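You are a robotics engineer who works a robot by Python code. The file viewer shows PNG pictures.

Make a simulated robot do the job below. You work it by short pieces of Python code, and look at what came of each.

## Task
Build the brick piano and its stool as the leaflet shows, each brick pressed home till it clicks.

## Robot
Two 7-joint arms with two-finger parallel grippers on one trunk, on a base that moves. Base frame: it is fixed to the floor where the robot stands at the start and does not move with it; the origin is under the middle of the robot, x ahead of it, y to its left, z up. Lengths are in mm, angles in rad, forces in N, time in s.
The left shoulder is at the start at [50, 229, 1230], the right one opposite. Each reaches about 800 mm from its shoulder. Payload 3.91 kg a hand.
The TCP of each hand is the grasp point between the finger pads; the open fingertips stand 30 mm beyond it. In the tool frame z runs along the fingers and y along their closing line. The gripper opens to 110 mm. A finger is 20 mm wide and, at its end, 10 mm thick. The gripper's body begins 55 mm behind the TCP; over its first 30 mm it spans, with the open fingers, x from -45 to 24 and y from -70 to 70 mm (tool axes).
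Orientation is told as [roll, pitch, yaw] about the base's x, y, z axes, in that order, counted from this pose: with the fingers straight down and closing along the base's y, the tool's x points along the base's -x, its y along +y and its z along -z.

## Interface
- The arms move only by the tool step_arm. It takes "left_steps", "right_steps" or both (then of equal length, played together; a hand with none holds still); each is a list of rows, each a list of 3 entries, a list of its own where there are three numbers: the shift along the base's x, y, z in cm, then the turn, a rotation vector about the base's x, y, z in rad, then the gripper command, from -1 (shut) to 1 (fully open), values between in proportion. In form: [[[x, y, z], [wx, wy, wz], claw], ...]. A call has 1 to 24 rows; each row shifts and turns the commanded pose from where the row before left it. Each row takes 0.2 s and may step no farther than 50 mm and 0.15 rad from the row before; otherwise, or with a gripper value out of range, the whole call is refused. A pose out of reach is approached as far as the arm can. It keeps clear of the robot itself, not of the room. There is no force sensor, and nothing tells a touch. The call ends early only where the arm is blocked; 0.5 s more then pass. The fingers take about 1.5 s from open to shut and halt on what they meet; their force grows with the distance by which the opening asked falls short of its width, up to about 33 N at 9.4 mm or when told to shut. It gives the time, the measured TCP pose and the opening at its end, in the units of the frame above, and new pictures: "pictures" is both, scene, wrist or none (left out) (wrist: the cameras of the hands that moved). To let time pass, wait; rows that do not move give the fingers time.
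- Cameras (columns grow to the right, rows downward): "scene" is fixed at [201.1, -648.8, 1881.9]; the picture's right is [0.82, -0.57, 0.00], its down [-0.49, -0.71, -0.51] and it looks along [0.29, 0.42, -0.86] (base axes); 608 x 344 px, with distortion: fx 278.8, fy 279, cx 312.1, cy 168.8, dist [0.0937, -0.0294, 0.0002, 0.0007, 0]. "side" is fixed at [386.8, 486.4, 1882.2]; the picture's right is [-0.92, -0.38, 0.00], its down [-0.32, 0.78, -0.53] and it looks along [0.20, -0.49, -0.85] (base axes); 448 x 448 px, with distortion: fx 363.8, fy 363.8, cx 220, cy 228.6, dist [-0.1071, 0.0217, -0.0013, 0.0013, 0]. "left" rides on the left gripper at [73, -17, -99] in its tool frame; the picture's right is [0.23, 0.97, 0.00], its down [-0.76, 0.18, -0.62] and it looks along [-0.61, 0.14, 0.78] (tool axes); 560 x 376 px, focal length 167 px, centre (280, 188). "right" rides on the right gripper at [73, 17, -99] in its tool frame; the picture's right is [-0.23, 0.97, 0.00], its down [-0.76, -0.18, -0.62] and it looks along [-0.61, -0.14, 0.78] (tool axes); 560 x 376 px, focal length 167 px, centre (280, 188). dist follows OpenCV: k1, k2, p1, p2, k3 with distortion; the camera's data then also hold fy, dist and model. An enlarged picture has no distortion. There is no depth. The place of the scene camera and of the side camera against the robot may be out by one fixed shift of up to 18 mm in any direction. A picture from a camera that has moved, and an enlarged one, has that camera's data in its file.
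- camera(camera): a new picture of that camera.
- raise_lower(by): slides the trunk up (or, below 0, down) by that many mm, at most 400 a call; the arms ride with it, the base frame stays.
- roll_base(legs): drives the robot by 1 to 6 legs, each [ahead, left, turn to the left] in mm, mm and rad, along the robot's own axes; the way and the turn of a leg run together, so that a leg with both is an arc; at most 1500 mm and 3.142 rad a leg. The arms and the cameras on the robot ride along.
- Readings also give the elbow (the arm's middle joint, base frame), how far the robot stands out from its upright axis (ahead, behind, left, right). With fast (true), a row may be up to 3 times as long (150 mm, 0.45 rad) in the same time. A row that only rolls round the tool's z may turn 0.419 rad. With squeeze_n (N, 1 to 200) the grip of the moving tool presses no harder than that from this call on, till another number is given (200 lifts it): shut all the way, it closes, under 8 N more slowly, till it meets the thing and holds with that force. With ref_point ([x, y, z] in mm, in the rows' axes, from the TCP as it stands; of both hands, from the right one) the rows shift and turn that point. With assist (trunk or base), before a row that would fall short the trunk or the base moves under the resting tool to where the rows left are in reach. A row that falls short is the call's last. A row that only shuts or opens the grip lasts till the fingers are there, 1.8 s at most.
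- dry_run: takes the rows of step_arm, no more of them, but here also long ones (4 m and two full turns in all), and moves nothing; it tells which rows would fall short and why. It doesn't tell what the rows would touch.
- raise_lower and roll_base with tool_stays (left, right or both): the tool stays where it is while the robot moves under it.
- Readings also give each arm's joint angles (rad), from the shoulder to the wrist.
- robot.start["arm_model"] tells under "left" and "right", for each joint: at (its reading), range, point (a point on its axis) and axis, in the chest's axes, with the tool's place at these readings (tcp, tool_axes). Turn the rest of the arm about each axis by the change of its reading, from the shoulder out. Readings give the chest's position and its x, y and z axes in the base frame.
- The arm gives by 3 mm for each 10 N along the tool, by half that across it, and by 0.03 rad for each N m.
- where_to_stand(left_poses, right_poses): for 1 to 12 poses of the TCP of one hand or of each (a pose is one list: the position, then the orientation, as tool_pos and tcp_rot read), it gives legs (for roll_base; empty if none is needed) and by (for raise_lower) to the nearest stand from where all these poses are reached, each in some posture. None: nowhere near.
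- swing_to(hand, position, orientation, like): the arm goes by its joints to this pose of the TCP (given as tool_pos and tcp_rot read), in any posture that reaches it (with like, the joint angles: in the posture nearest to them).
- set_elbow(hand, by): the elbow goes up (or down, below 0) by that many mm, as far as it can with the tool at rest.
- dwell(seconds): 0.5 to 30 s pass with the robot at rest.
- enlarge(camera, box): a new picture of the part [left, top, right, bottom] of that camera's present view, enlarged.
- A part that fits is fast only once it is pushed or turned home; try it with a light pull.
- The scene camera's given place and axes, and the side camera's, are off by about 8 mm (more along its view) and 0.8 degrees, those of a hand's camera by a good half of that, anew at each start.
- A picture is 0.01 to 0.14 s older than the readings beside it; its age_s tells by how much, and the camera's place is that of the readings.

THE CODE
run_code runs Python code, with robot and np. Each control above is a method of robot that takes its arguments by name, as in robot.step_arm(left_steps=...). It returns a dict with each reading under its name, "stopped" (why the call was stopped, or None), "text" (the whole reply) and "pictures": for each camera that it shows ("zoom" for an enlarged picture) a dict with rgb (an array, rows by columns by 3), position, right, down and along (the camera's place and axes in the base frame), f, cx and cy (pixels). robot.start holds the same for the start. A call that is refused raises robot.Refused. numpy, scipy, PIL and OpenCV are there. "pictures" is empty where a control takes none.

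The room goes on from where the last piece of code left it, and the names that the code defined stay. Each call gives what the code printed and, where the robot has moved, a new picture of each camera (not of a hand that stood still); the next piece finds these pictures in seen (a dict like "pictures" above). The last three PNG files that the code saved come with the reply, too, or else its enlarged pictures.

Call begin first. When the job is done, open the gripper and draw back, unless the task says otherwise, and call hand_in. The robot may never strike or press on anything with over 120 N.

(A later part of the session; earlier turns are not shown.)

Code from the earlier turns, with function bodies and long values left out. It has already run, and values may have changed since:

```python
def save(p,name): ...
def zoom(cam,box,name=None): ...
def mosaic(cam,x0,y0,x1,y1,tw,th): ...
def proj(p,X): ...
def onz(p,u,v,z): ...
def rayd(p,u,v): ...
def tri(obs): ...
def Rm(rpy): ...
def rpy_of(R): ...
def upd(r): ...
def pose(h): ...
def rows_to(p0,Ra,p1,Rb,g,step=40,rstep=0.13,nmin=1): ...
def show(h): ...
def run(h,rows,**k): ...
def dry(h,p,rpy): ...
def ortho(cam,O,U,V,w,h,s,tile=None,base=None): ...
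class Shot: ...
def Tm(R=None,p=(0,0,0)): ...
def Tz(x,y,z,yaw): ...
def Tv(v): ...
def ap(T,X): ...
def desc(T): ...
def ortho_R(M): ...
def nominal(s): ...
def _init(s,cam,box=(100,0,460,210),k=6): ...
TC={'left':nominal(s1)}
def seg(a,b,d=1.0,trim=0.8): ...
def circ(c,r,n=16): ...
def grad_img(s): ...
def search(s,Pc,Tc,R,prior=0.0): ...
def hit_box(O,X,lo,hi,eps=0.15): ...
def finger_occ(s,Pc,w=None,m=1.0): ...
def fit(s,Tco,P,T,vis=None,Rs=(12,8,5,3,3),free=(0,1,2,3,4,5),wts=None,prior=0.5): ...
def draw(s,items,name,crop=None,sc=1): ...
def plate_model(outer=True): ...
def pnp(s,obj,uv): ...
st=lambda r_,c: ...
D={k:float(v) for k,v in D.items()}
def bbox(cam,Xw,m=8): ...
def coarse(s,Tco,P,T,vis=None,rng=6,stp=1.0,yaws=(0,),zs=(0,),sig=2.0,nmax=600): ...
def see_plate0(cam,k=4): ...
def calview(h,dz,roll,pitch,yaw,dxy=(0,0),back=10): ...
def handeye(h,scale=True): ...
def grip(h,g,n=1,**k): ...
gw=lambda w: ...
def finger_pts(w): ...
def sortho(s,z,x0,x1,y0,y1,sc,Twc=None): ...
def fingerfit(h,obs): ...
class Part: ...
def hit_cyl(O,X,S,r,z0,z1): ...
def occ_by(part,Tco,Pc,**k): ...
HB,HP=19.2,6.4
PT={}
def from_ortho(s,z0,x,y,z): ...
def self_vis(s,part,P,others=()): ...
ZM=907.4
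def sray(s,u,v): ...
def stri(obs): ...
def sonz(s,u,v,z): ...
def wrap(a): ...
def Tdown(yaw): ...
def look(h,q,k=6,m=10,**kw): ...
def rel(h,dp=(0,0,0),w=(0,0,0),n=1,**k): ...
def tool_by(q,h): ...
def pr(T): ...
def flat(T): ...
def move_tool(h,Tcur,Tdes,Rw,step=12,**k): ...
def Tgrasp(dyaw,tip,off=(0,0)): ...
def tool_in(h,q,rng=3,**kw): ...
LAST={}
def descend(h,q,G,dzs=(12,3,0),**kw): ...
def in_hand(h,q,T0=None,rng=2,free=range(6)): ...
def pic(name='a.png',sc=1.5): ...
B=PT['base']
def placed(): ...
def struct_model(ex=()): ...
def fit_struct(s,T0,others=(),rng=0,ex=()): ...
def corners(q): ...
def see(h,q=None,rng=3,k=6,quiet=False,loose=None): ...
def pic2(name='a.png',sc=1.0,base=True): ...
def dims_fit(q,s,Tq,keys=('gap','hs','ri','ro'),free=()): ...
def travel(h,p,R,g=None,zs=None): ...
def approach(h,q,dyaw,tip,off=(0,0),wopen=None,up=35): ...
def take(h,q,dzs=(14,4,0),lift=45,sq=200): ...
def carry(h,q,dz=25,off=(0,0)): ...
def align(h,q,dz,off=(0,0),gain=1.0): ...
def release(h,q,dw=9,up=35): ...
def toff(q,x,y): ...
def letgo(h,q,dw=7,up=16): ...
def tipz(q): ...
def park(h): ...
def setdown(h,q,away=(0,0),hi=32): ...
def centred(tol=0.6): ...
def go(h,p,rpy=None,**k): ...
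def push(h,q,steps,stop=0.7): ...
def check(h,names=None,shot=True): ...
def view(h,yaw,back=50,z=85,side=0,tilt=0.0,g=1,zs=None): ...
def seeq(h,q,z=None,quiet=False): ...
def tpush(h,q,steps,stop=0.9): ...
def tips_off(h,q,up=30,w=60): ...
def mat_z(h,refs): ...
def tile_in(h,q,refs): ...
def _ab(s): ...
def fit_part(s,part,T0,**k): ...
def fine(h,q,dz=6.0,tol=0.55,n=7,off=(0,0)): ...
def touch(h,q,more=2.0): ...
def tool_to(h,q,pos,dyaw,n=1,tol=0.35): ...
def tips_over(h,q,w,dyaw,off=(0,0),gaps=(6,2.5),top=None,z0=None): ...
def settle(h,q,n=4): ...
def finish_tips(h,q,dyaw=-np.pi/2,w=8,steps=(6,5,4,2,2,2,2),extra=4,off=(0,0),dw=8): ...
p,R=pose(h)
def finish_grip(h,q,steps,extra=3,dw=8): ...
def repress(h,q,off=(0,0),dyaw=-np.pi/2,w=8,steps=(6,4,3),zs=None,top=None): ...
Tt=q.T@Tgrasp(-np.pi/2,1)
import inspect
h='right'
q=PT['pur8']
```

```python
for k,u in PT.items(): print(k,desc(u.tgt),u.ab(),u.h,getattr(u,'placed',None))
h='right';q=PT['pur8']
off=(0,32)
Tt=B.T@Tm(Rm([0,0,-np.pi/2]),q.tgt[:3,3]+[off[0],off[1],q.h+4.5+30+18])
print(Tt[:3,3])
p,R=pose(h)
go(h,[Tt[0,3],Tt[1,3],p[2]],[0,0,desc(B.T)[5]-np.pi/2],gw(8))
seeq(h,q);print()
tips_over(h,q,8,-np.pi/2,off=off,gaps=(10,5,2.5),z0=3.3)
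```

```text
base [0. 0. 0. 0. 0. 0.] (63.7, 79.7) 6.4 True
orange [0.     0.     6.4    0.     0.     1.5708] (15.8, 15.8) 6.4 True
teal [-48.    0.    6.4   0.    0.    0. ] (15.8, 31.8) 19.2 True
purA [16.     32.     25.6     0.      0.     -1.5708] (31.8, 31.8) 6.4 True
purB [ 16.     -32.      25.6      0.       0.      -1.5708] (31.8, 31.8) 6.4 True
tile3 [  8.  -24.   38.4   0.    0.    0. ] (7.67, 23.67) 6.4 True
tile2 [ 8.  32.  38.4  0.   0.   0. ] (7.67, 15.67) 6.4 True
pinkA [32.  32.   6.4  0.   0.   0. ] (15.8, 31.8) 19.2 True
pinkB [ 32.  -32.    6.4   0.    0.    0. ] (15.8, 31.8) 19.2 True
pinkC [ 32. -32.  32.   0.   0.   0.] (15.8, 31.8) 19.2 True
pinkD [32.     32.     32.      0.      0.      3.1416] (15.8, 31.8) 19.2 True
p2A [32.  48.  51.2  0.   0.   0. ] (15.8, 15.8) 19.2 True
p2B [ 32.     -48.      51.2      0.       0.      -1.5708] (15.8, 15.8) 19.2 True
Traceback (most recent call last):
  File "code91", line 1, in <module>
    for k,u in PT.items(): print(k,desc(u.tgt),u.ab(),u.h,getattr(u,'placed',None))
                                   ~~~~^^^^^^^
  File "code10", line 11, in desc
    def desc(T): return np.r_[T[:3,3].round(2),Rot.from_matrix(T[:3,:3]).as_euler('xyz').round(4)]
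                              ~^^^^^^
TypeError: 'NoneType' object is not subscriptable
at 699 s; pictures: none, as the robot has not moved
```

```python
for k,u in PT.items():
    if u.tgt is not None: print(k,desc(u.tgt),u.ab(),u.h,getattr(u,'placed',None))
    else: print(k,'no tgt')
h='right';q=PT['pur8']
off=(0,32)
Tt=B.T@Tm(Rm([0,0,-np.pi/2]),q.tgt[:3,3]+[off[0],off[1],q.h+4.5+30+18])
print(Tt[:3,3])
p,R=pose(h)
go(h,[Tt[0,3],Tt[1,3],p[2]],[0,0,desc(B.T)[5]-np.pi/2],gw(8))
seeq(h,q);print()
tips_over(h,q,8,-np.pi/2,off=off,gaps=(10,5,2.5),z0=3.3)
```

```text
base [0. 0. 0. 0. 0. 0.] (63.7, 79.7) 6.4 True
orange [0.     0.     6.4    0.     0.     1.5708] (15.8, 15.8) 6.4 True
teal [-48.    0.    6.4   0.    0.    0. ] (15.8, 31.8) 19.2 True
purA [16.     32.     25.6     0.      0.     -1.5708] (31.8, 31.8) 6.4 True
purB [ 16.     -32.      25.6      0.       0.      -1.5708] (31.8, 31.8) 6.4 True
tile3 [  8.  -24.   38.4   0.    0.    0. ] (7.67, 23.67) 6.4 True
tile2 [ 8.  32.  38.4  0.   0.   0. ] (7.67, 15.67) 6.4 True
pinkA [32.  32.   6.4  0.   0.   0. ] (15.8, 31.8) 19.2 True
pinkB [ 32.  -32.    6.4   0.    0.    0. ] (15.8, 31.8) 19.2 True
pinkC [ 32. -32.  32.   0.   0.   0.] (15.8, 31.8) 19.2 True
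pinkD [32.     32.     32.      0.      0.      3.1416] (15.8, 31.8) 19.2 True
p2A [32.  48.  51.2  0.   0.   0. ] (15.8, 15.8) 19.2 True
p2B [ 32.     -48.      51.2      0.       0.      -1.5708] (15.8, 15.8) 19.2 True
slope no tgt
round no tgt
wbrick [32.   0.  51.2  0.   0.   0. ] (15.8, 31.8) 19.2 True
wplA [  0. -32.  32.   0.   0.   0.] (15.8, 31.8) 6.4 True
wplB [ 0. 32. 32.  0.  0.  0.] (15.8, 31.8) 6.4 True
pur8 [32.   0.  70.4  0.   0.   0. ] (15.8, 63.8) 6.4 True
w2A [ 0.  48.   6.4  0.   0.   0. ] (15.8, 15.8) 19.2 True
w2B [  0.     -48.       6.4      0.       0.       1.5708] (15.8, 15.8) 19.2 True
[ 718.13924263   43.4391408  1036.7       ]
Traceback (most recent call last):
  File "code92", line 9, in <module>
    go(h,[Tt[0,3],Tt[1,3],p[2]],[0,0,desc(B.T)[5]-np.pi/2],gw(8))
    ~~^^^^^^^^^^^^^^^^^^^^^^^^^^^^^^^^^^^^^^^^^^^^^^^^^^^^^^^^^^^
TypeError: go() takes from 2 to 3 positional arguments but 4 were given
at 699 s; pictures: none, as the robot has not moved
```

```python
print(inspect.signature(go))
go(h,[Tt[0,3],Tt[1,3],p[2]],rpy=[0,0,desc(B.T)[5]-np.pi/2],g=gw(8))
seeq(h,q);print()
tips_over(h,q,8,-np.pi/2,off=off,gaps=(10,5,2.5),z0=3.3)
```

```text
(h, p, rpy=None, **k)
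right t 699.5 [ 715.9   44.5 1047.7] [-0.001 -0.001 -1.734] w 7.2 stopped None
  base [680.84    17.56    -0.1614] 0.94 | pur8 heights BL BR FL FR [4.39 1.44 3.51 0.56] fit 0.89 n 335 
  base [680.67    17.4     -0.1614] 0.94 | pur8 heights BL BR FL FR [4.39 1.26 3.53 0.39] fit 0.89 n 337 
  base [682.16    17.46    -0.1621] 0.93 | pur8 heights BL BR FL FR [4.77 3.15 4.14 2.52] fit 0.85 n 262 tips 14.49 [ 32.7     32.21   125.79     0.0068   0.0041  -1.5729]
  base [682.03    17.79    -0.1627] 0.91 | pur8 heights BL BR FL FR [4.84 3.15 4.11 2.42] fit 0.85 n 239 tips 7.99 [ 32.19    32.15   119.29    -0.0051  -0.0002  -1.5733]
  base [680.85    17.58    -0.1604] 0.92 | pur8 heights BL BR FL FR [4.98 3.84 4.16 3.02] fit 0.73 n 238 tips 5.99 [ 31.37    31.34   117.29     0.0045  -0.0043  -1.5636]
at 702 s; pictures: scene, right, side, 4940_zoom.png, 4941_zoom.png, 4942_zoom.png
```

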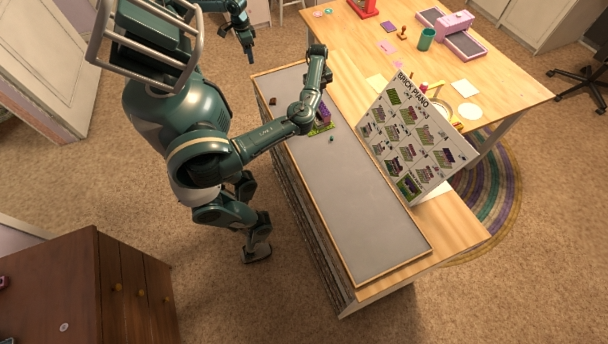

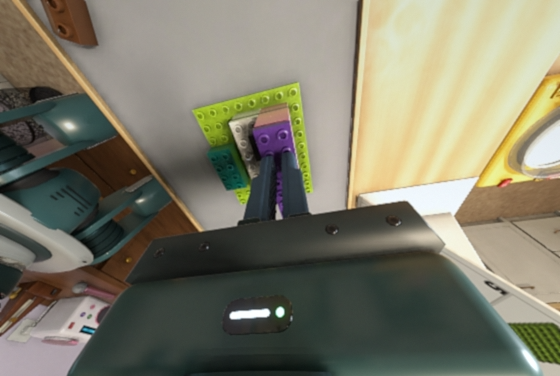

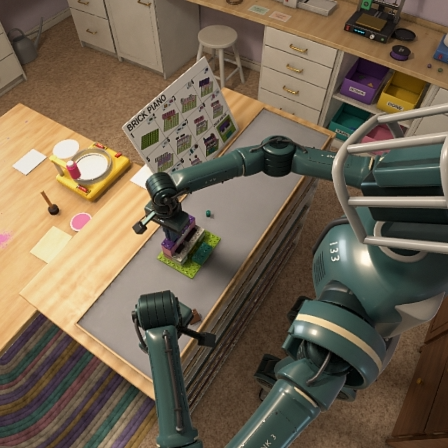

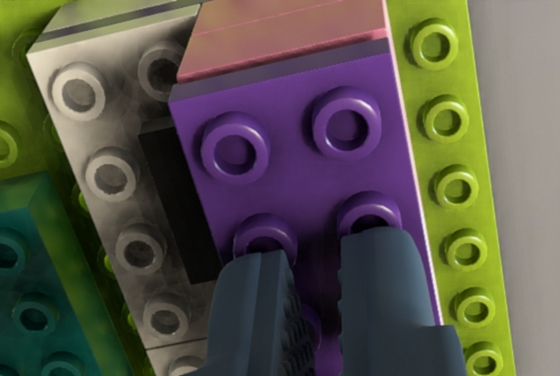

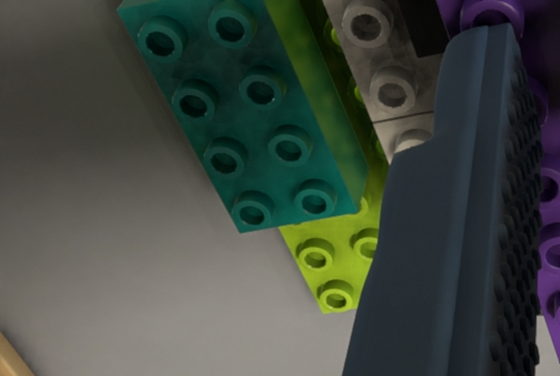

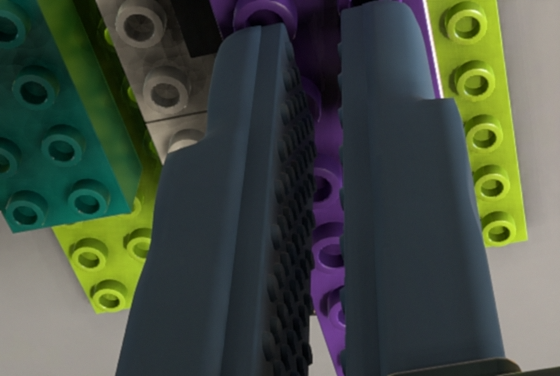

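```python
tpush(h,q,[4,4,4,3,3,3],stop=1.0)
```

```text
base [681.67    17.9     -0.1617] 0.92 | pur8 heights BL BR FL FR [5.03 4.18 4.17 3.32] fit 0.69 n 227 cmd 2.0  tips 4.16 [31.45 31.24] 7.2
  base [681.68    17.78    -0.1617] 0.92 | pur8 heights BL BR FL FR [4.97 4.33 4.08 3.44] fit 0.65 n 232 cmd -2.0  tips 4.01 [31.39 31.17] 7.2
  base [682.18    16.81    -0.1627] 0.91 | pur8 heights BL BR FL FR [3.95 4.82 3.47 4.34] fit 0.65 n 230 cmd -6.0  tips 3.33 [31.32 31.22] 7.2
  base [681.76    18.2     -0.1628] 0.92 | pur8 heights BL BR FL FR [1.66 5.74 0.79 4.87] fit 0.70 n 231 cmd -9.0  tips 1.66 [31.35 31.55] 7.2
  base [681.6     16.74    -0.1625] 0.92 | pur8 heights BL BR FL FR [0.66 5.3  0.42 5.06] fit 0.84 n 227 cmd -12.0  tips 0.93 [31.27 31.65] 7.2
at 705 s; pictures: scene, right, side, 4981_zoom.png, 4982_zoom.png, 4983_zoom.png
```

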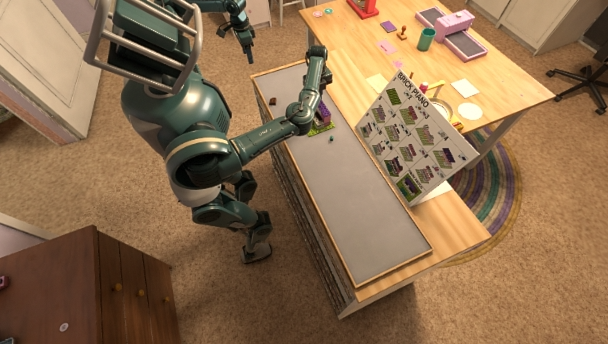

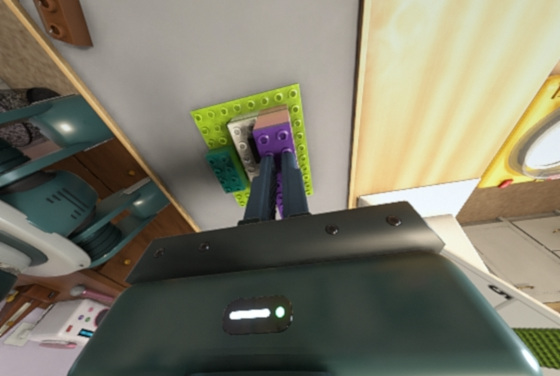

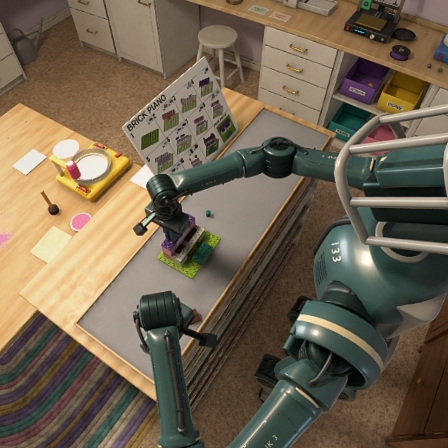

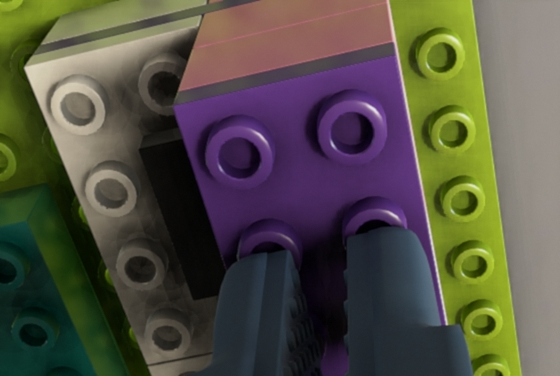

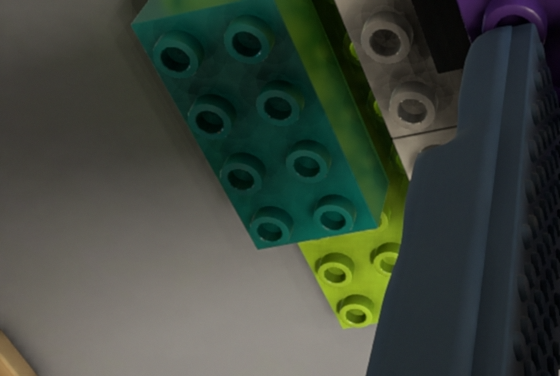

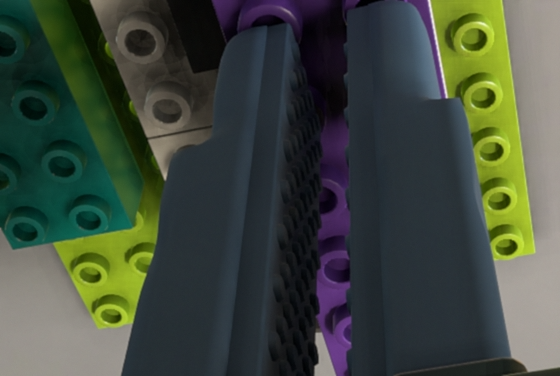

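```python
tpush(h,q,[3,2],stop=-1)
tips_off(h,q,up=30)
p,R=pose(h)
Tt=B.T@Tm(Rm([0,0,-np.pi/2]),q.tgt[:3,3]+[0,-32,q.h+4.5+30+30])
go(h,Tt[:3,3],rpy=[0,0,desc(B.T)[5]-np.pi/2],g=gw(60))
seeq(h,q);print()
```

```text
base [681.86    16.89    -0.1605] 0.92 | pur8 heights BL BR FL FR [0.65 5.69 0.48 5.52] fit 0.83 n 223 cmd -15.0  tips 0.91 [31.25 31.67] 7.2
  base [681.71    16.97    -0.1615] 0.92 | pur8 heights BL BR FL FR [0.65 5.44 0.42 5.21] fit 0.85 n 224 cmd -17.0  tips 0.9 [31.26 31.69] 7.2
  base [680.87    17.1     -0.1632] 0.96 | pur8 heights BL BR FL FR [ 0.23  1.46 -0.57  0.67] fit 0.86 n 1074 
right t 709.8 [ 708.6  -19.3 1047.5] [-0.002  0.003 -1.734] w 60.4 stopped None
  base [681.85    17.12    -0.1626] 0.97 | pur8 heights BL BR FL FR [ 0.59  1.22 -0.18  0.45] fit 0.93 n 1098
at 710 s; pictures: scene, right, side, 5018_zoom.png, 5019_zoom.png, 5020_zoom.png
```

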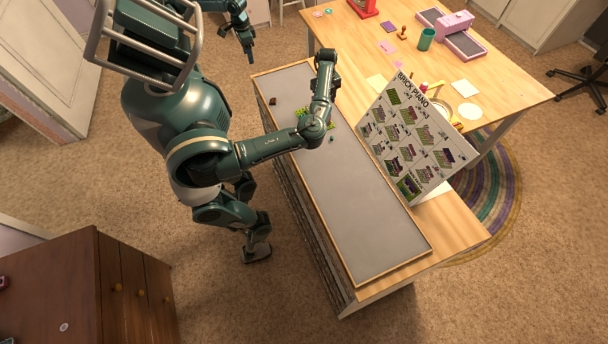

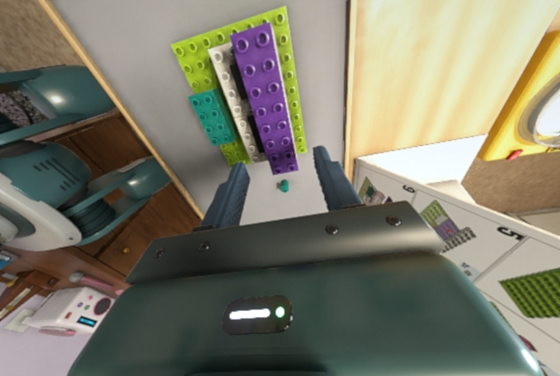

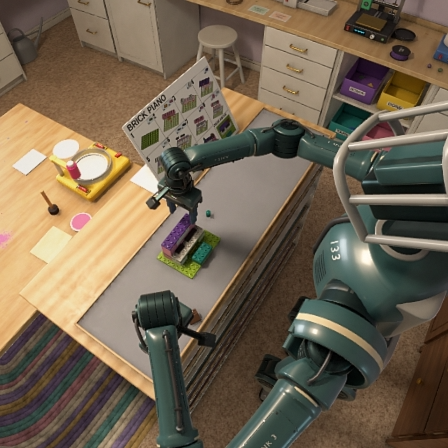

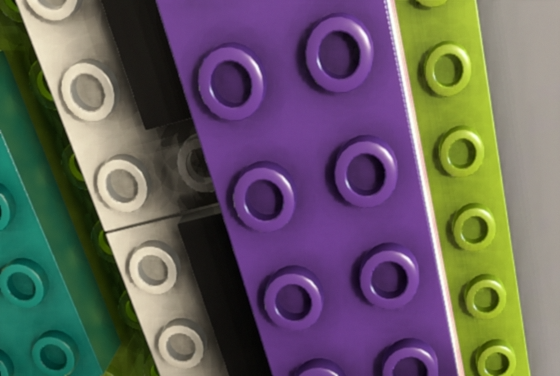

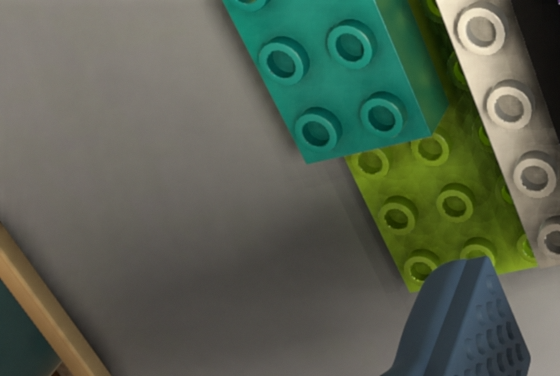

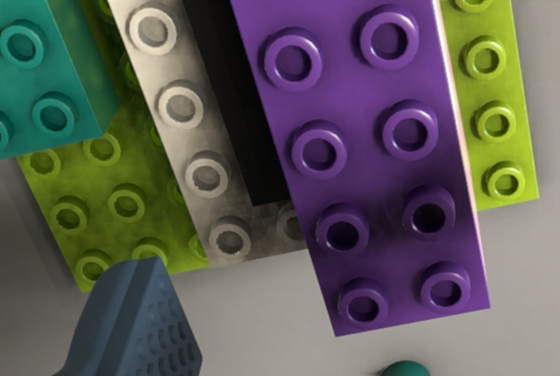

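```python
tips_over(h,q,8,-np.pi/2,off=(0,-32),gaps=(12,6,2.5),z0=0.5)
tpush(h,q,[5,5,4,4,3],stop=-1)
tips_off(h,q,up=30)
```

```text
base [680.9     17.43    -0.1621] 0.97 | pur8 heights BL BR FL FR [ 0.5   1.49 -0.3   0.69] fit 0.93 n 835 
  base [681.71   17.02   -0.162] 0.96 | pur8 heights BL BR FL FR [ 0.56  1.44 -0.27  0.61] fit 0.90 n 788 tips 12.34 [ 32.09   -31.69   123.64    -0.0038   0.0005  -1.571 ]
  base [681.86    18.24    -0.1638] 0.96 | pur8 heights BL BR FL FR [ 0.6   1.41 -0.26  0.55] fit 0.88 n 745 tips 6.73 [ 32.19   -31.68   118.03     0.005   -0.0035  -1.5712]
  base [682.07    17.05    -0.1635] 0.96 | pur8 heights BL BR FL FR [ 0.61  1.39 -0.23  0.55] fit 0.87 n 745 tips 2.58 [ 31.76   -32.93   113.88     0.0007   0.0087  -1.5715]
  base [681.52    17.57    -0.1636] 0.96 | pur8 heights BL BR FL FR [ 0.59  1.4  -0.27  0.54] fit 0.87 n 739 cmd -2.4  tips 1.82 [ 31.72 -32.9 ] 7.5
  base [681.52    17.62    -0.1645] 0.96 | pur8 heights BL BR FL FR [ 0.61  1.38 -0.29  0.48] fit 0.87 n 737 cmd -7.4  tips 1.75 [ 31.61 -32.84] 7.5
  base [681.87    17.4     -0.1645] 0.96 | pur8 heights BL BR FL FR [ 0.84  0.49 -0.11 -0.46] fit 0.86 n 732 cmd -11.4  tips 0.89 [ 31.58 -32.91] 7.5
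  base [681.8     17.34    -0.1646] 0.96 | pur8 heights BL BR FL FR [ 0.85  0.42 -0.09 -0.52] fit 0.86 n 731 cmd -15.4  tips 0.87 [ 31.55 -32.95] 7.5
  base [681.95    17.28    -0.1646] 0.96 | pur8 heights BL BR FL FR [ 0.87  0.37 -0.08 -0.59] fit 0.85 n 730 cmd -18.4  tips 0.85 [ 31.52 -32.97] 7.5
  base [682.24    17.45    -0.1641] 0.97 | pur8 heights BL BR FL FR [ 0.85  0.15  0.03 -0.66] fit 0.93 n 1100
at 720 s; pictures: scene, side, 5119_zoom.png, 5120_zoom.png, 5121_zoom.png
```

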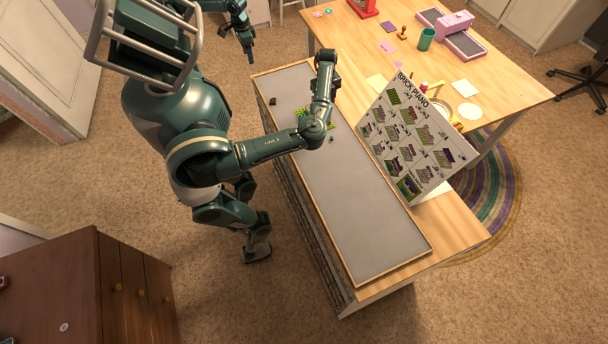

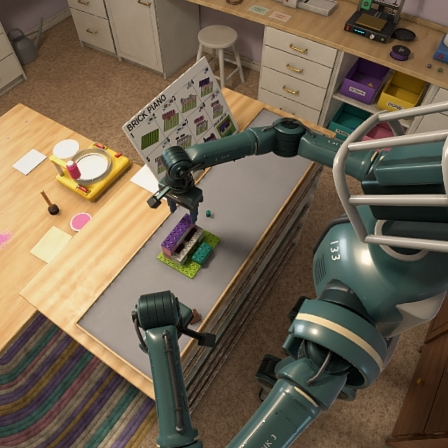

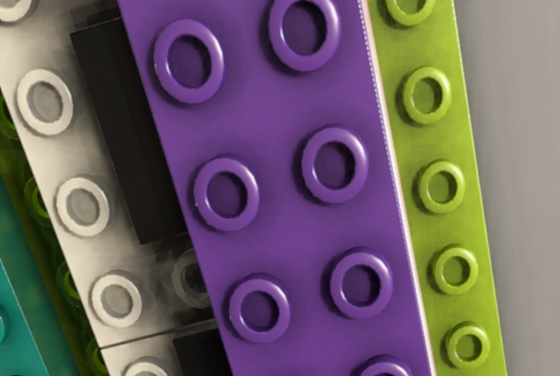

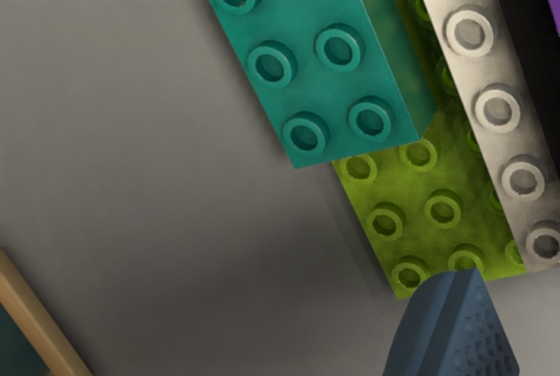

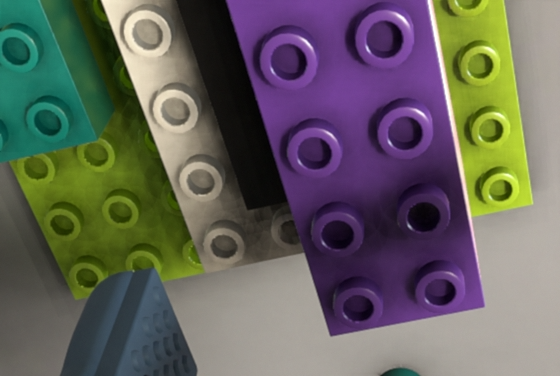

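```python
repress(h,q,off=(0,32),steps=(6,5,4,4))
repress(h,q,off=(0,0),steps=(6,6,5,4,3),zs=1050)
```

```text
right t 722.1 [ 718.7   44.1 1032.3] [ 0.004  0.002 -1.735] w 9.0 stopped None
  base [682.13    17.37    -0.1627] 0.92 | pur8 heights BL BR FL FR [0.86 2.29 0.11 1.54] fit 0.90 n 277 
  base [681.33    18.17    -0.1627] 0.91 | pur8 heights BL BR FL FR [0.89 2.38 0.15 1.64] fit 0.89 n 244 tips 5.88 [ 31.48    31.88   117.18     0.0001   0.0011  -1.5723]
  base [680.94    17.25    -0.1627] 0.90 | pur8 heights BL BR FL FR [0.91 2.8  0.19 2.07] fit 0.92 n 205 tips 2.7 [ 32.61    32.72   114.      -0.0004   0.0008  -1.5723]
  base [682.27    18.02    -0.1628] 0.90 | pur8 heights BL BR FL FR [0.88 2.35 0.16 1.63] fit 0.93 n 201 cmd -3.3  tips 0.92 [32.99 32.51] 9.0
  base [682.24    17.81    -0.1619] 0.90 | pur8 heights BL BR FL FR [0.96 2.92 0.17 2.12] fit 0.91 n 202 cmd -8.3  tips 0.84 [32.79 32.47] 9.0
  base [682.25    17.95    -0.1619] 0.90 | pur8 heights BL BR FL FR [0.9  3.03 0.13 2.27] fit 0.91 n 198 cmd -12.3  tips 0.8 [32.78 32.47] 9.0
  base [682.23    17.75    -0.1619] 0.90 | pur8 heights BL BR FL FR [ 0.78  3.36 -0.04  2.54] fit 0.91 n 199 cmd -16.3  tips 0.66 [32.71 32.5 ] 9.0
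  base [683.01    17.55    -0.1641] 0.91 | pur8 heights BL BR FL FR [ 0.21  0.46 -0.56 -0.32] fit 0.94 n 983 
right t 731.6 [ 714.5   12.7 1030.8] [-0.004  0.    -1.735] w 8.1 stopped None
  base [681.65    16.68    -0.1646] 0.94 | pur8 heights BL BR FL FR [ 0.44  0.67 -0.3  -0.07] fit 0.96 n 517 
  base [681.55    17.22    -0.1674] 0.94 | pur8 heights BL BR FL FR [ 0.47  0.71 -0.41 -0.17] fit 0.91 n 496 tips 6.03 [ 32.2     -0.12   117.33     0.0018  -0.0046  -1.5706]
  base [681.1     16.55    -0.1636] 0.93 | pur8 heights BL BR FL FR [ 0.55  0.58 -0.29 -0.26] fit 0.93 n 481 tips 2.67 [ 32.78    -0.78   113.97     0.0053   0.0044  -1.5704]
  base [681.16    16.78    -0.1638] 0.94 | pur8 heights BL BR FL FR [ 0.55  0.75 -0.38 -0.18] fit 0.91 n 456 cmd -3.3  tips 0.84 [32.34 -0.39] 8.1
  base [681.07    16.81    -0.1638] 0.94 | pur8 heights BL BR FL FR [ 0.56  0.74 -0.39 -0.21] fit 0.91 n 456 cmd -9.3  tips 0.8 [32.3  -0.38] 8.1
  base [681.24    16.75    -0.1638] 0.94 | pur8 heights BL BR FL FR [ 0.53  0.89 -0.45 -0.09] fit 0.90 n 453 cmd -14.3  tips 0.78 [32.27 -0.37] 8.1
  base [681.19    16.6     -0.1649] 0.94 | pur8 heights BL BR FL FR [ 0.55  0.86 -0.45 -0.14] fit 0.90 n 453 cmd -18.3  tips 0.77 [32.21 -0.42] 8.1
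  base [681.61   16.68   -0.165] 0.94 | pur8 heights BL BR FL FR [ 0.56  0.81 -0.46 -0.2 ] fit 0.88 n 458 cmd -21.3  tips 0.75 [32.18 -0.45] 8.1
  base [681.48    15.82    -0.1647] 0.95 | pur8 heights BL BR FL FR [ 0.47  0.35 -0.33 -0.45] fit 0.93 n 1081
at 740 s; pictures: scene, right, side, 5266_zoom.png, 5267_zoom.png, 5268_zoom.png
```

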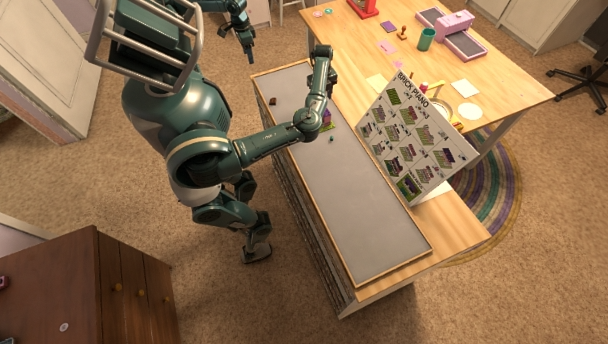

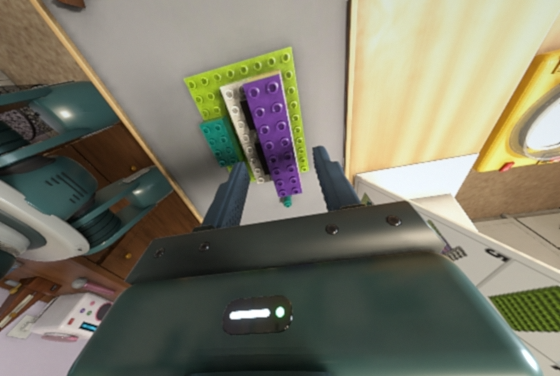

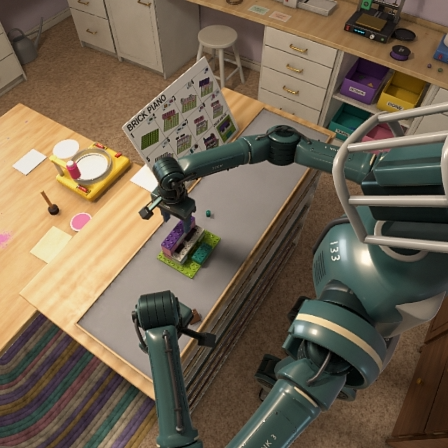

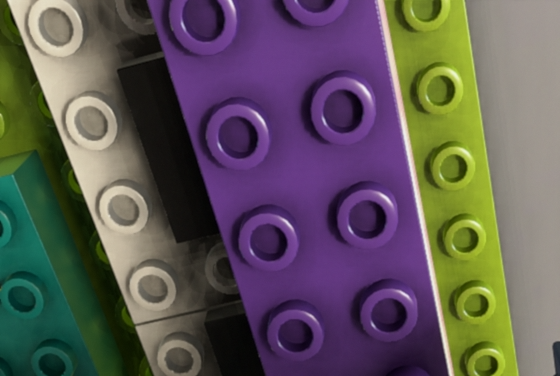

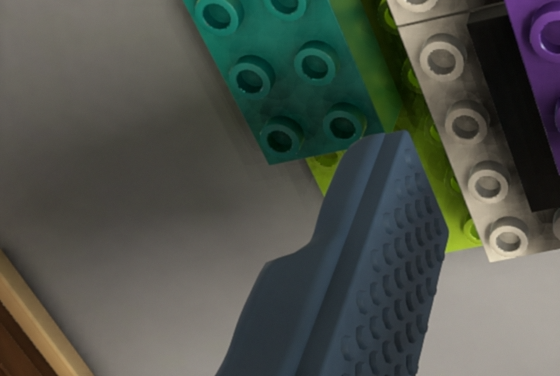

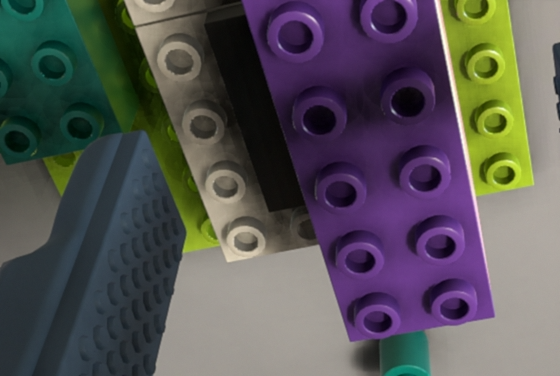

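```python
import os
view('right',0,back=90,z=100,tilt=0.0,g=1)
it=check('right')
pic2('a.png',base=False)
```

```text
right t 744.5 [ 609.2   27.5 1038.1] [-0.001  0.001 -0.165] w 109.8 stopped None
  base [682.35    15.66   906.6     -0.1646] fit 0.94/0.32
   orange  heights BL BR FL FR [5.74 6.63 1.69 2.57] fit 0.85/0.46 n 89
   teal    heights BL BR FL FR [0.31 0.34 0.1  0.13] fit 0.95/0.34 n 613
   tile3   heights BL BR FL FR [-0.35 -0.02 -0.28  0.06] fit 0.97/0.11 n 163
   tile2   heights BL BR FL FR [-0.36 -0.32 -0.11 -0.07] fit 0.92/0.20 n 139
   wplA    heights BL BR FL FR [-0.06  0.04 -0.03  0.07] fit 0.98/0.27 n 380
   wplB    heights BL BR FL FR [-0.08 -0.12 -0.05 -0.09] fit 0.99/0.32 n 449
at 745 s; pictures: scene, right, side, a.png
```

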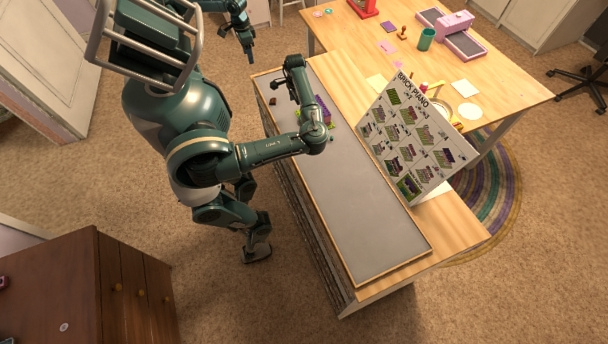

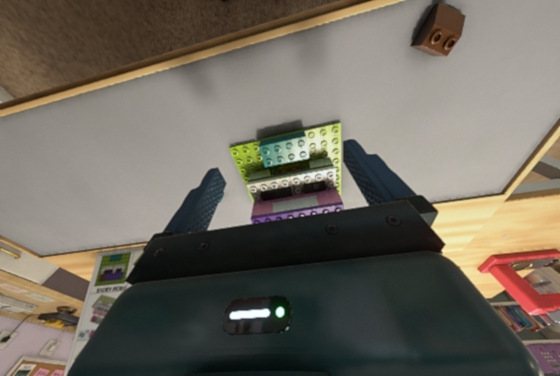

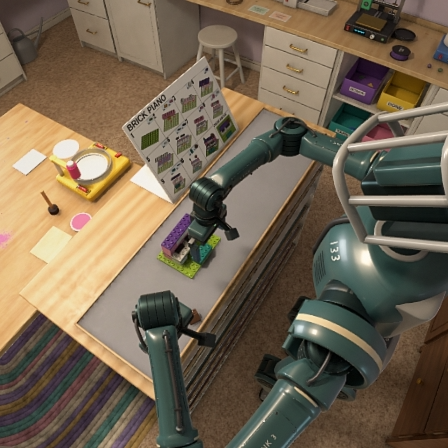

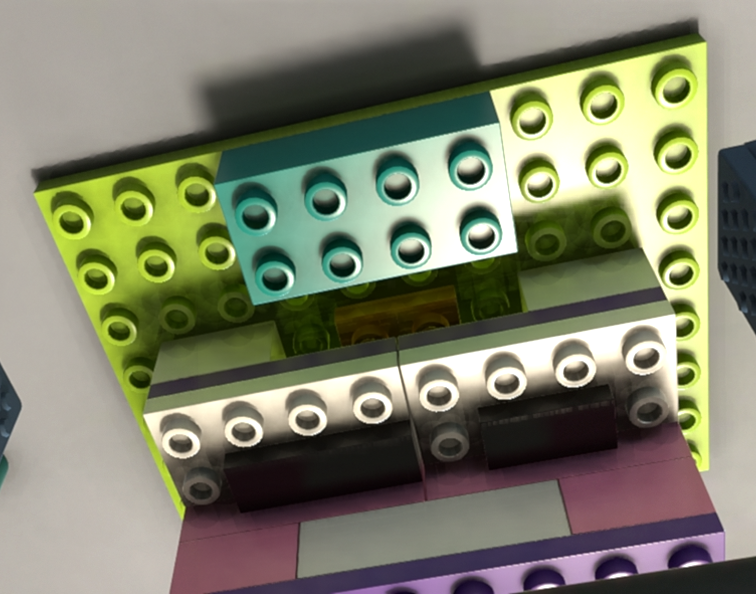

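```python
park('right')
r=robot.enlarge(camera='scene',box=[385,135,465,205])
from PIL import Image
Image.fromarray(r['pictures']['zoom']['rgb']).resize((1120,int(1120*r['pictures']['zoom']['rgb'].shape[0]/r['pictures']['zoom']['rgb'].shape[1])),Image.LANCZOS).save('a.png')
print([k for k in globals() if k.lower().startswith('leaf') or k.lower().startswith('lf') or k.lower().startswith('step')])
print(os.listdir('.')[:10],len(os.listdir('.')))
```

```text
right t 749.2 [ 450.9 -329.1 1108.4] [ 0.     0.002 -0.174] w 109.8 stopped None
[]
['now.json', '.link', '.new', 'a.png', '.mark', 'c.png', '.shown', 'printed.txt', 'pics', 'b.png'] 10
at 749 s; pictures: scene, right, side, a.png
```

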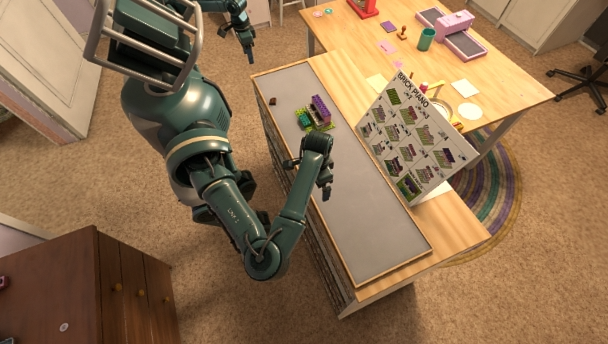

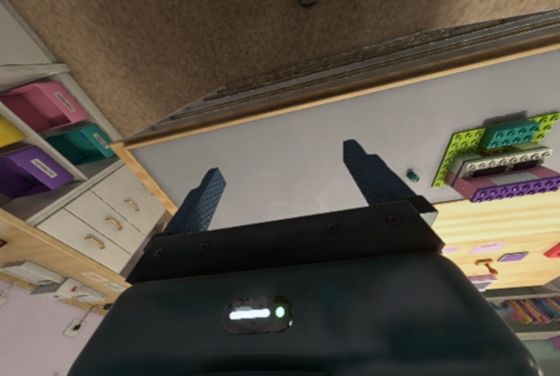

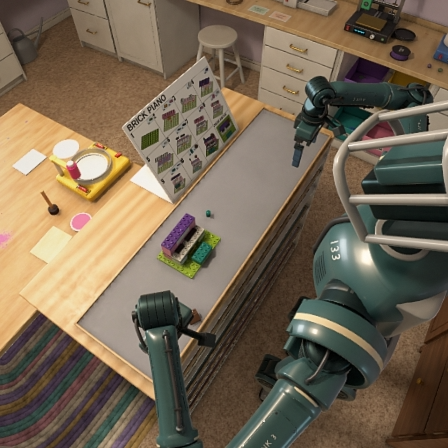

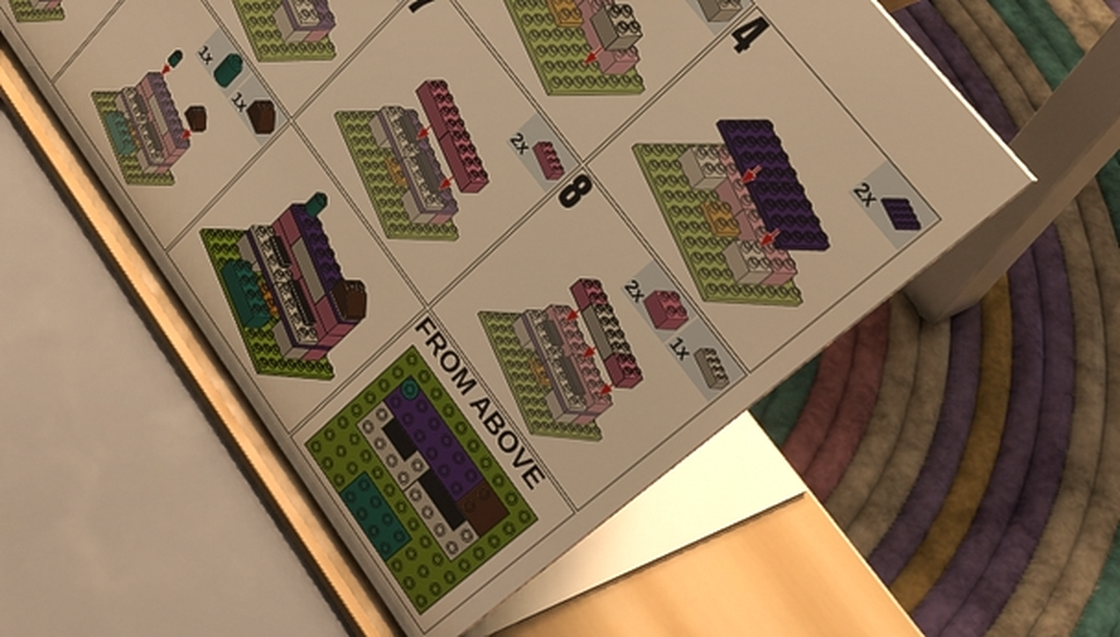

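```python
r=robot.enlarge(camera='scene',box=[394,160,430,200])
im=r['pictures']['zoom']['rgb'];print(im.shape)
I=Image.fromarray(im).resize((im.shape[1]*2,im.shape[0]*2),Image.LANCZOS).rotate(55,resample=Image.BICUBIC,expand=True)
I=Image.fromarray(np.clip(255*(np.asarray(I)/200.)**0.7,0,255).astype('uint8'));I.save('a.png')
```

```text
(346, 608, 3)
at 749 s; pictures: a.png
```

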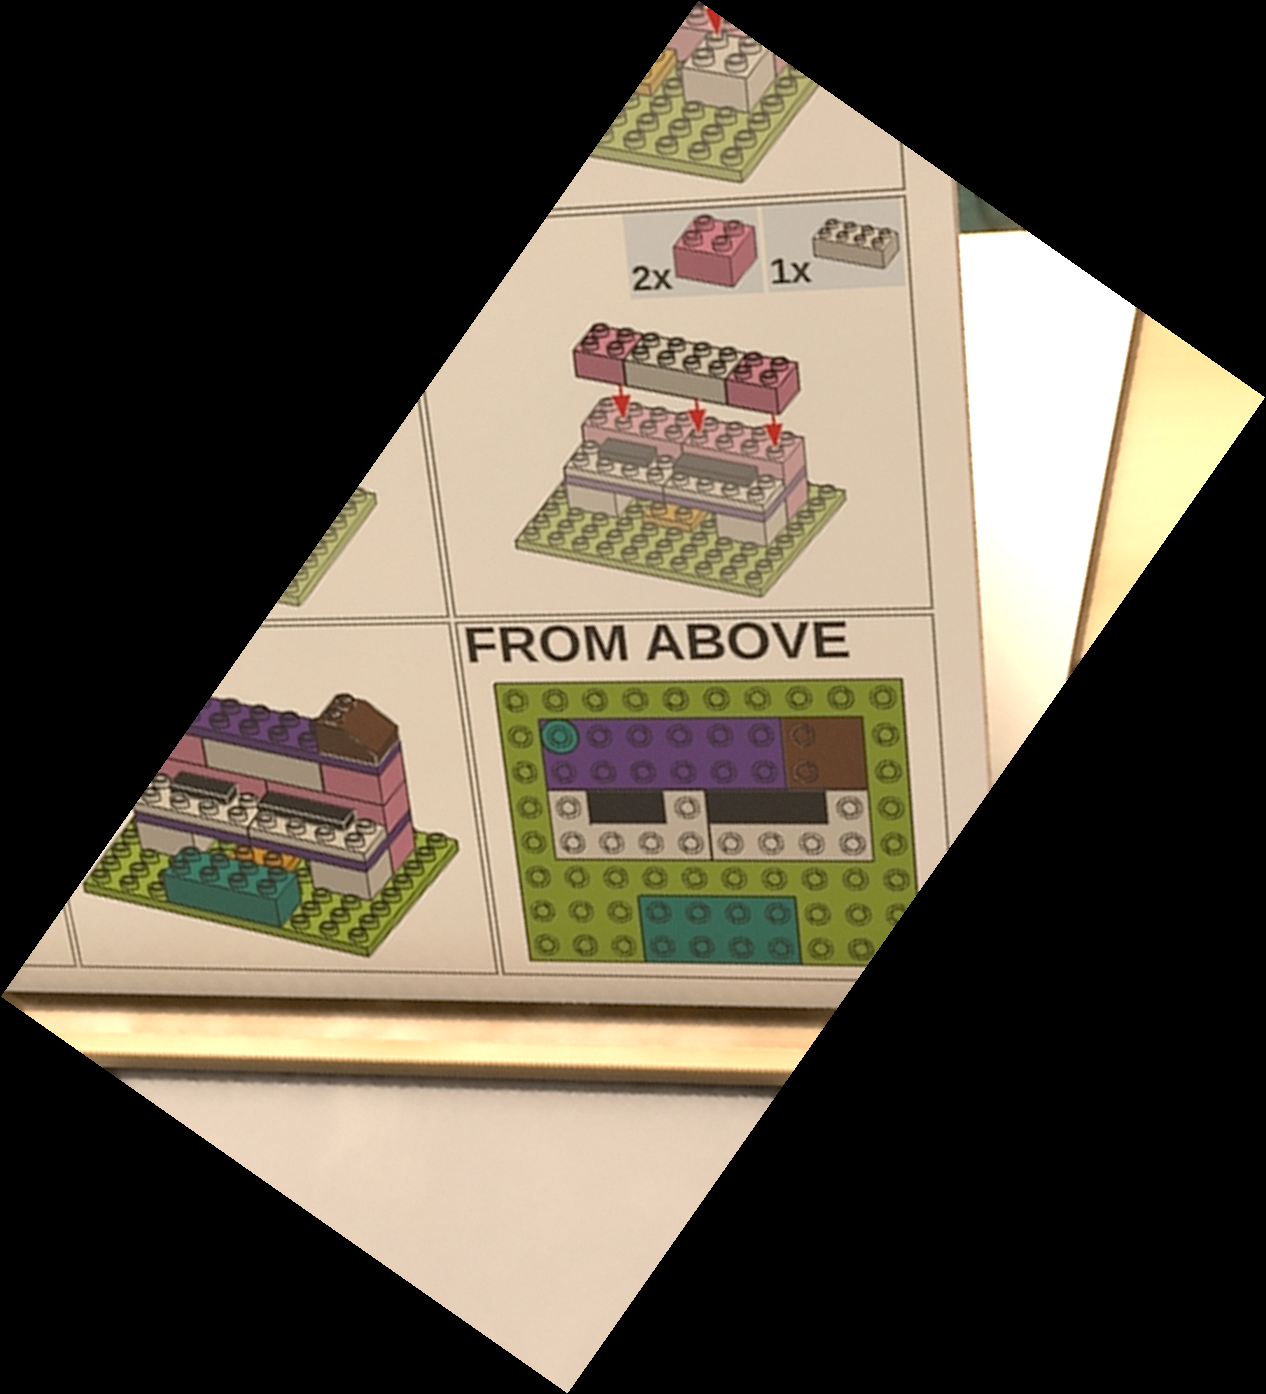

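```python
h='left';q=PT['slope'];q.T=Tz(581,210,ZM,-2.27);q.tgt=Tz(32,-48,76.8,0)
print(q.h,q.studs())
Tt=q.T@Tm(p=(0,0,55))@Tgrasp(np.pi/2,9,(0,3))
travel(h,Tt[:3,3],Tt[:3,:3],g=gw(50))
s=Shot(h,bbox(h,ap(q.T,corners(q)),20),6)
im=sortho(s,ZM+19.2,540,620,170,250,8);Image.fromarray(im).save('b.png')
Tqt,info=tool_in(h,q,rng=8,yaws=np.arange(-.3,.31,.05));pic('a.png')
```

```text
19.2 [[-8.  8.]
 [ 8.  8.]]
left t 752.2 [ 581.7  209.8 1001.1] [-0.003 -0.003 -0.705] w 50.2 stopped None
   slope world [579.95   209.25   906.35    -2.2301] tool in part [-1.51    1.05   64.75   -0.003  -0.003   1.5251] fit 0.77 0.68
at 752 s; pictures: scene, left, side, b.png, a.png
```

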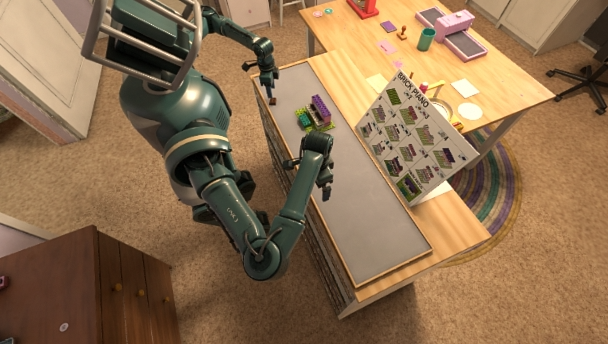

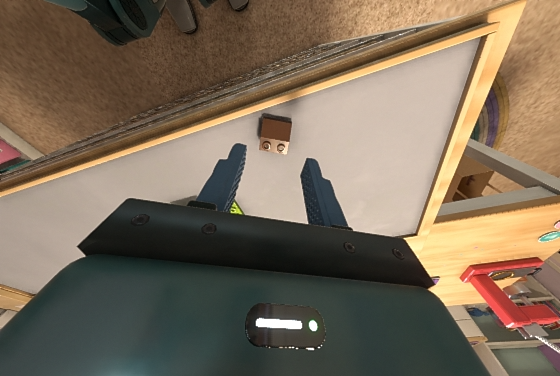

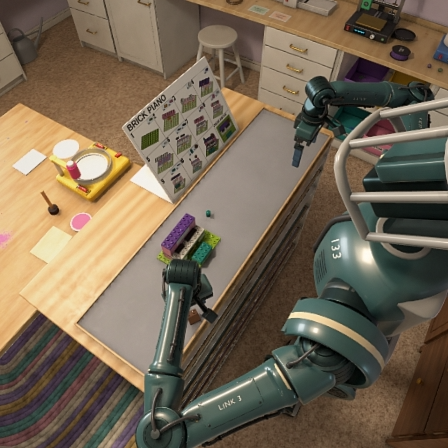

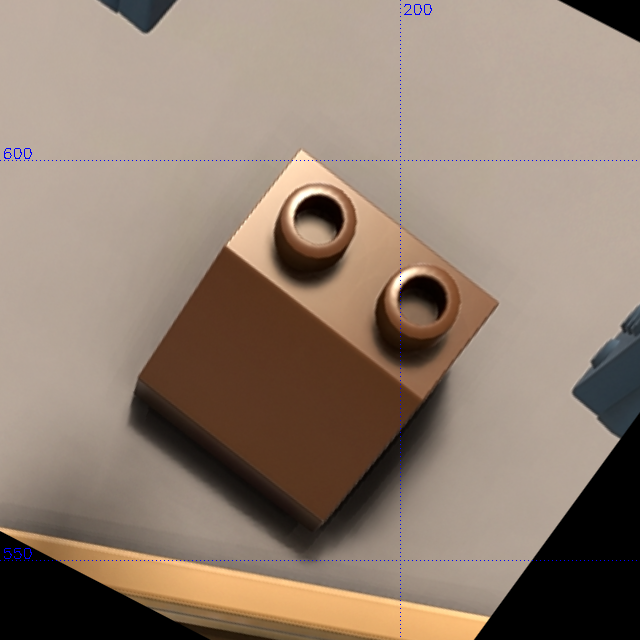

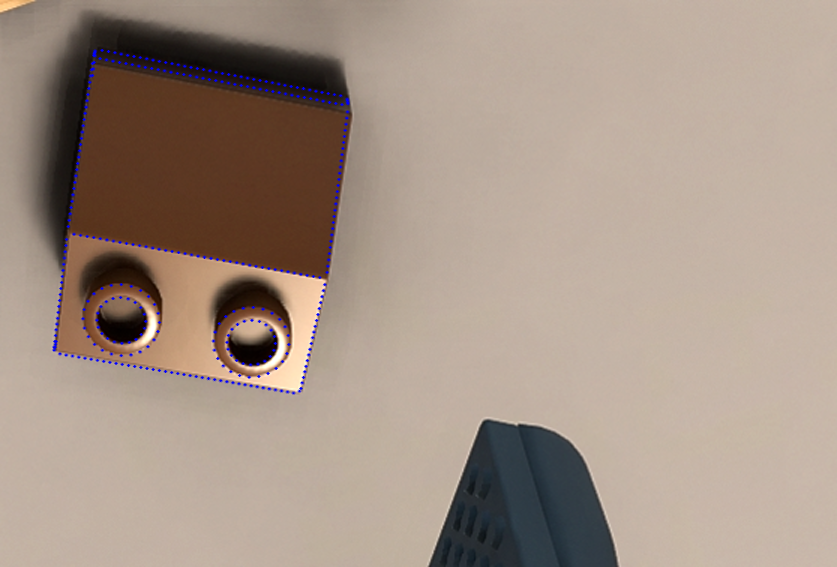

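```python
s=LAST['s'];T0=LAST['T']
for lip in (3.4,4.5,5.5,6,6.4,7,7.5,8):
    D['lip']=lip;T1,info=fit_part(s,q,T0,rng=0)
    print(lip,desc(s.Twt@TC[h]@T1),round(info['inl'],2),round(info['mad'],2),info['N'])
```

```text
3.4 [579.95   209.25   906.33     0.       0.      -2.2304] 0.77 0.68 335
4.5 [579.56   209.6    907.31     0.       0.      -2.2324] 0.89 0.59 346
5.5 [580.1    209.27   906.15     0.       0.      -2.2368] 0.77 0.76 345
6 [579.97   209.35   906.47     0.       0.      -2.2367] 0.83 0.54 345
6.4 [579.78   209.45   906.89     0.       0.      -2.2355] 0.9 0.47 347
7 [579.57  209.58  907.22    0.      0.     -2.233] 0.89 0.4 348
7.5 [579.44   209.66   907.37     0.       0.      -2.2316] 0.78 0.51 351
8 [579.42   209.67   907.33     0.       0.      -2.2302] 0.74 0.66 353
at 752 s; pictures: none, as the robot has not moved
```

```python
D['lip']=6.6
G=Tgrasp(np.pi/2,3.5,(0,1))
Tt=B.T@q.tgt@G;print(desc(Tt),rpy_of(Tt[:3,:3]))
print(dry(h,Tt[:3,3]+[0,0,40],rpy_of(Tt[:3,:3])))
print(dry(h,Tt[:3,3]+[0,0,-10],rpy_of(Tt[:3,:3])))
```

```text
[ 706.22    -35.95   1017.7      -3.1416    0.       -1.7354] [0.         0.         1.40619633]
every row is in reach
every row is in reach
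at 752 s; pictures: scene, side
```

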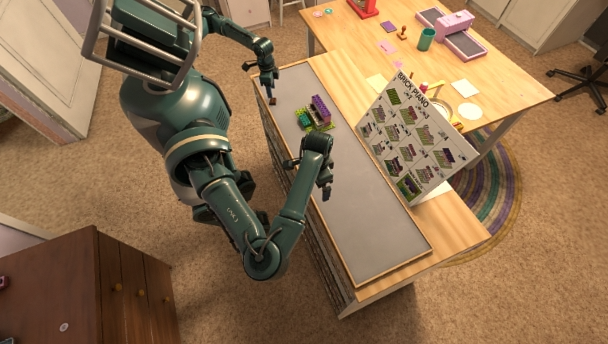

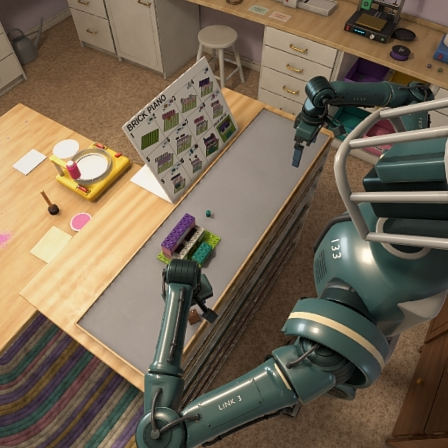

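```python
approach(h,q,np.pi/2,3.5,off=(0,1),wopen=42)
take(h,q,dzs=(20,6,0))
pic('a.png')
```

```text
left t 755.5 [580.6 207.7 974.1] [ 0.001  0.002 -0.66 ] w 41.7 stopped None
   slope world [580.71  209.41  906.96   -2.233] tool in part [ 1.33   0.9   37.14   0.001  0.002  1.573] fit 0.86 0.47
   slope world [580.73   209.4    906.92    -2.2331] tool in part [ 1.34    0.88   37.18    0.001   0.002   1.5731] fit 0.87 0.5
   slope world [579.45   210.13   906.1     -2.2324] tool in part [-0.85    1.3    24.3     0.001   0.002   1.5724] fit 0.86 0.52
   slope world [579.54   209.85   906.55    -2.2319] tool in part [0.1    1.42   9.25   0.001  0.002  1.5719] fit 0.86 0.45
   slope world [580.76   209.77   905.89    -2.2311] tool in part [ 0.59    1.15    3.61    0.001  -0.007   1.5711] fit 0.85 0.38
left t 758.6 [581.5 209.  939.4] [ 0.001 -0.007 -0.66 ] w 30.8 stopped None
  held slope tool in part [ 0.15    0.94    3.24    0.0064 -0.0224  1.57  ] w 30.8 fit 0.93 0.46
at 760 s; pictures: scene, left, side, a.png
```

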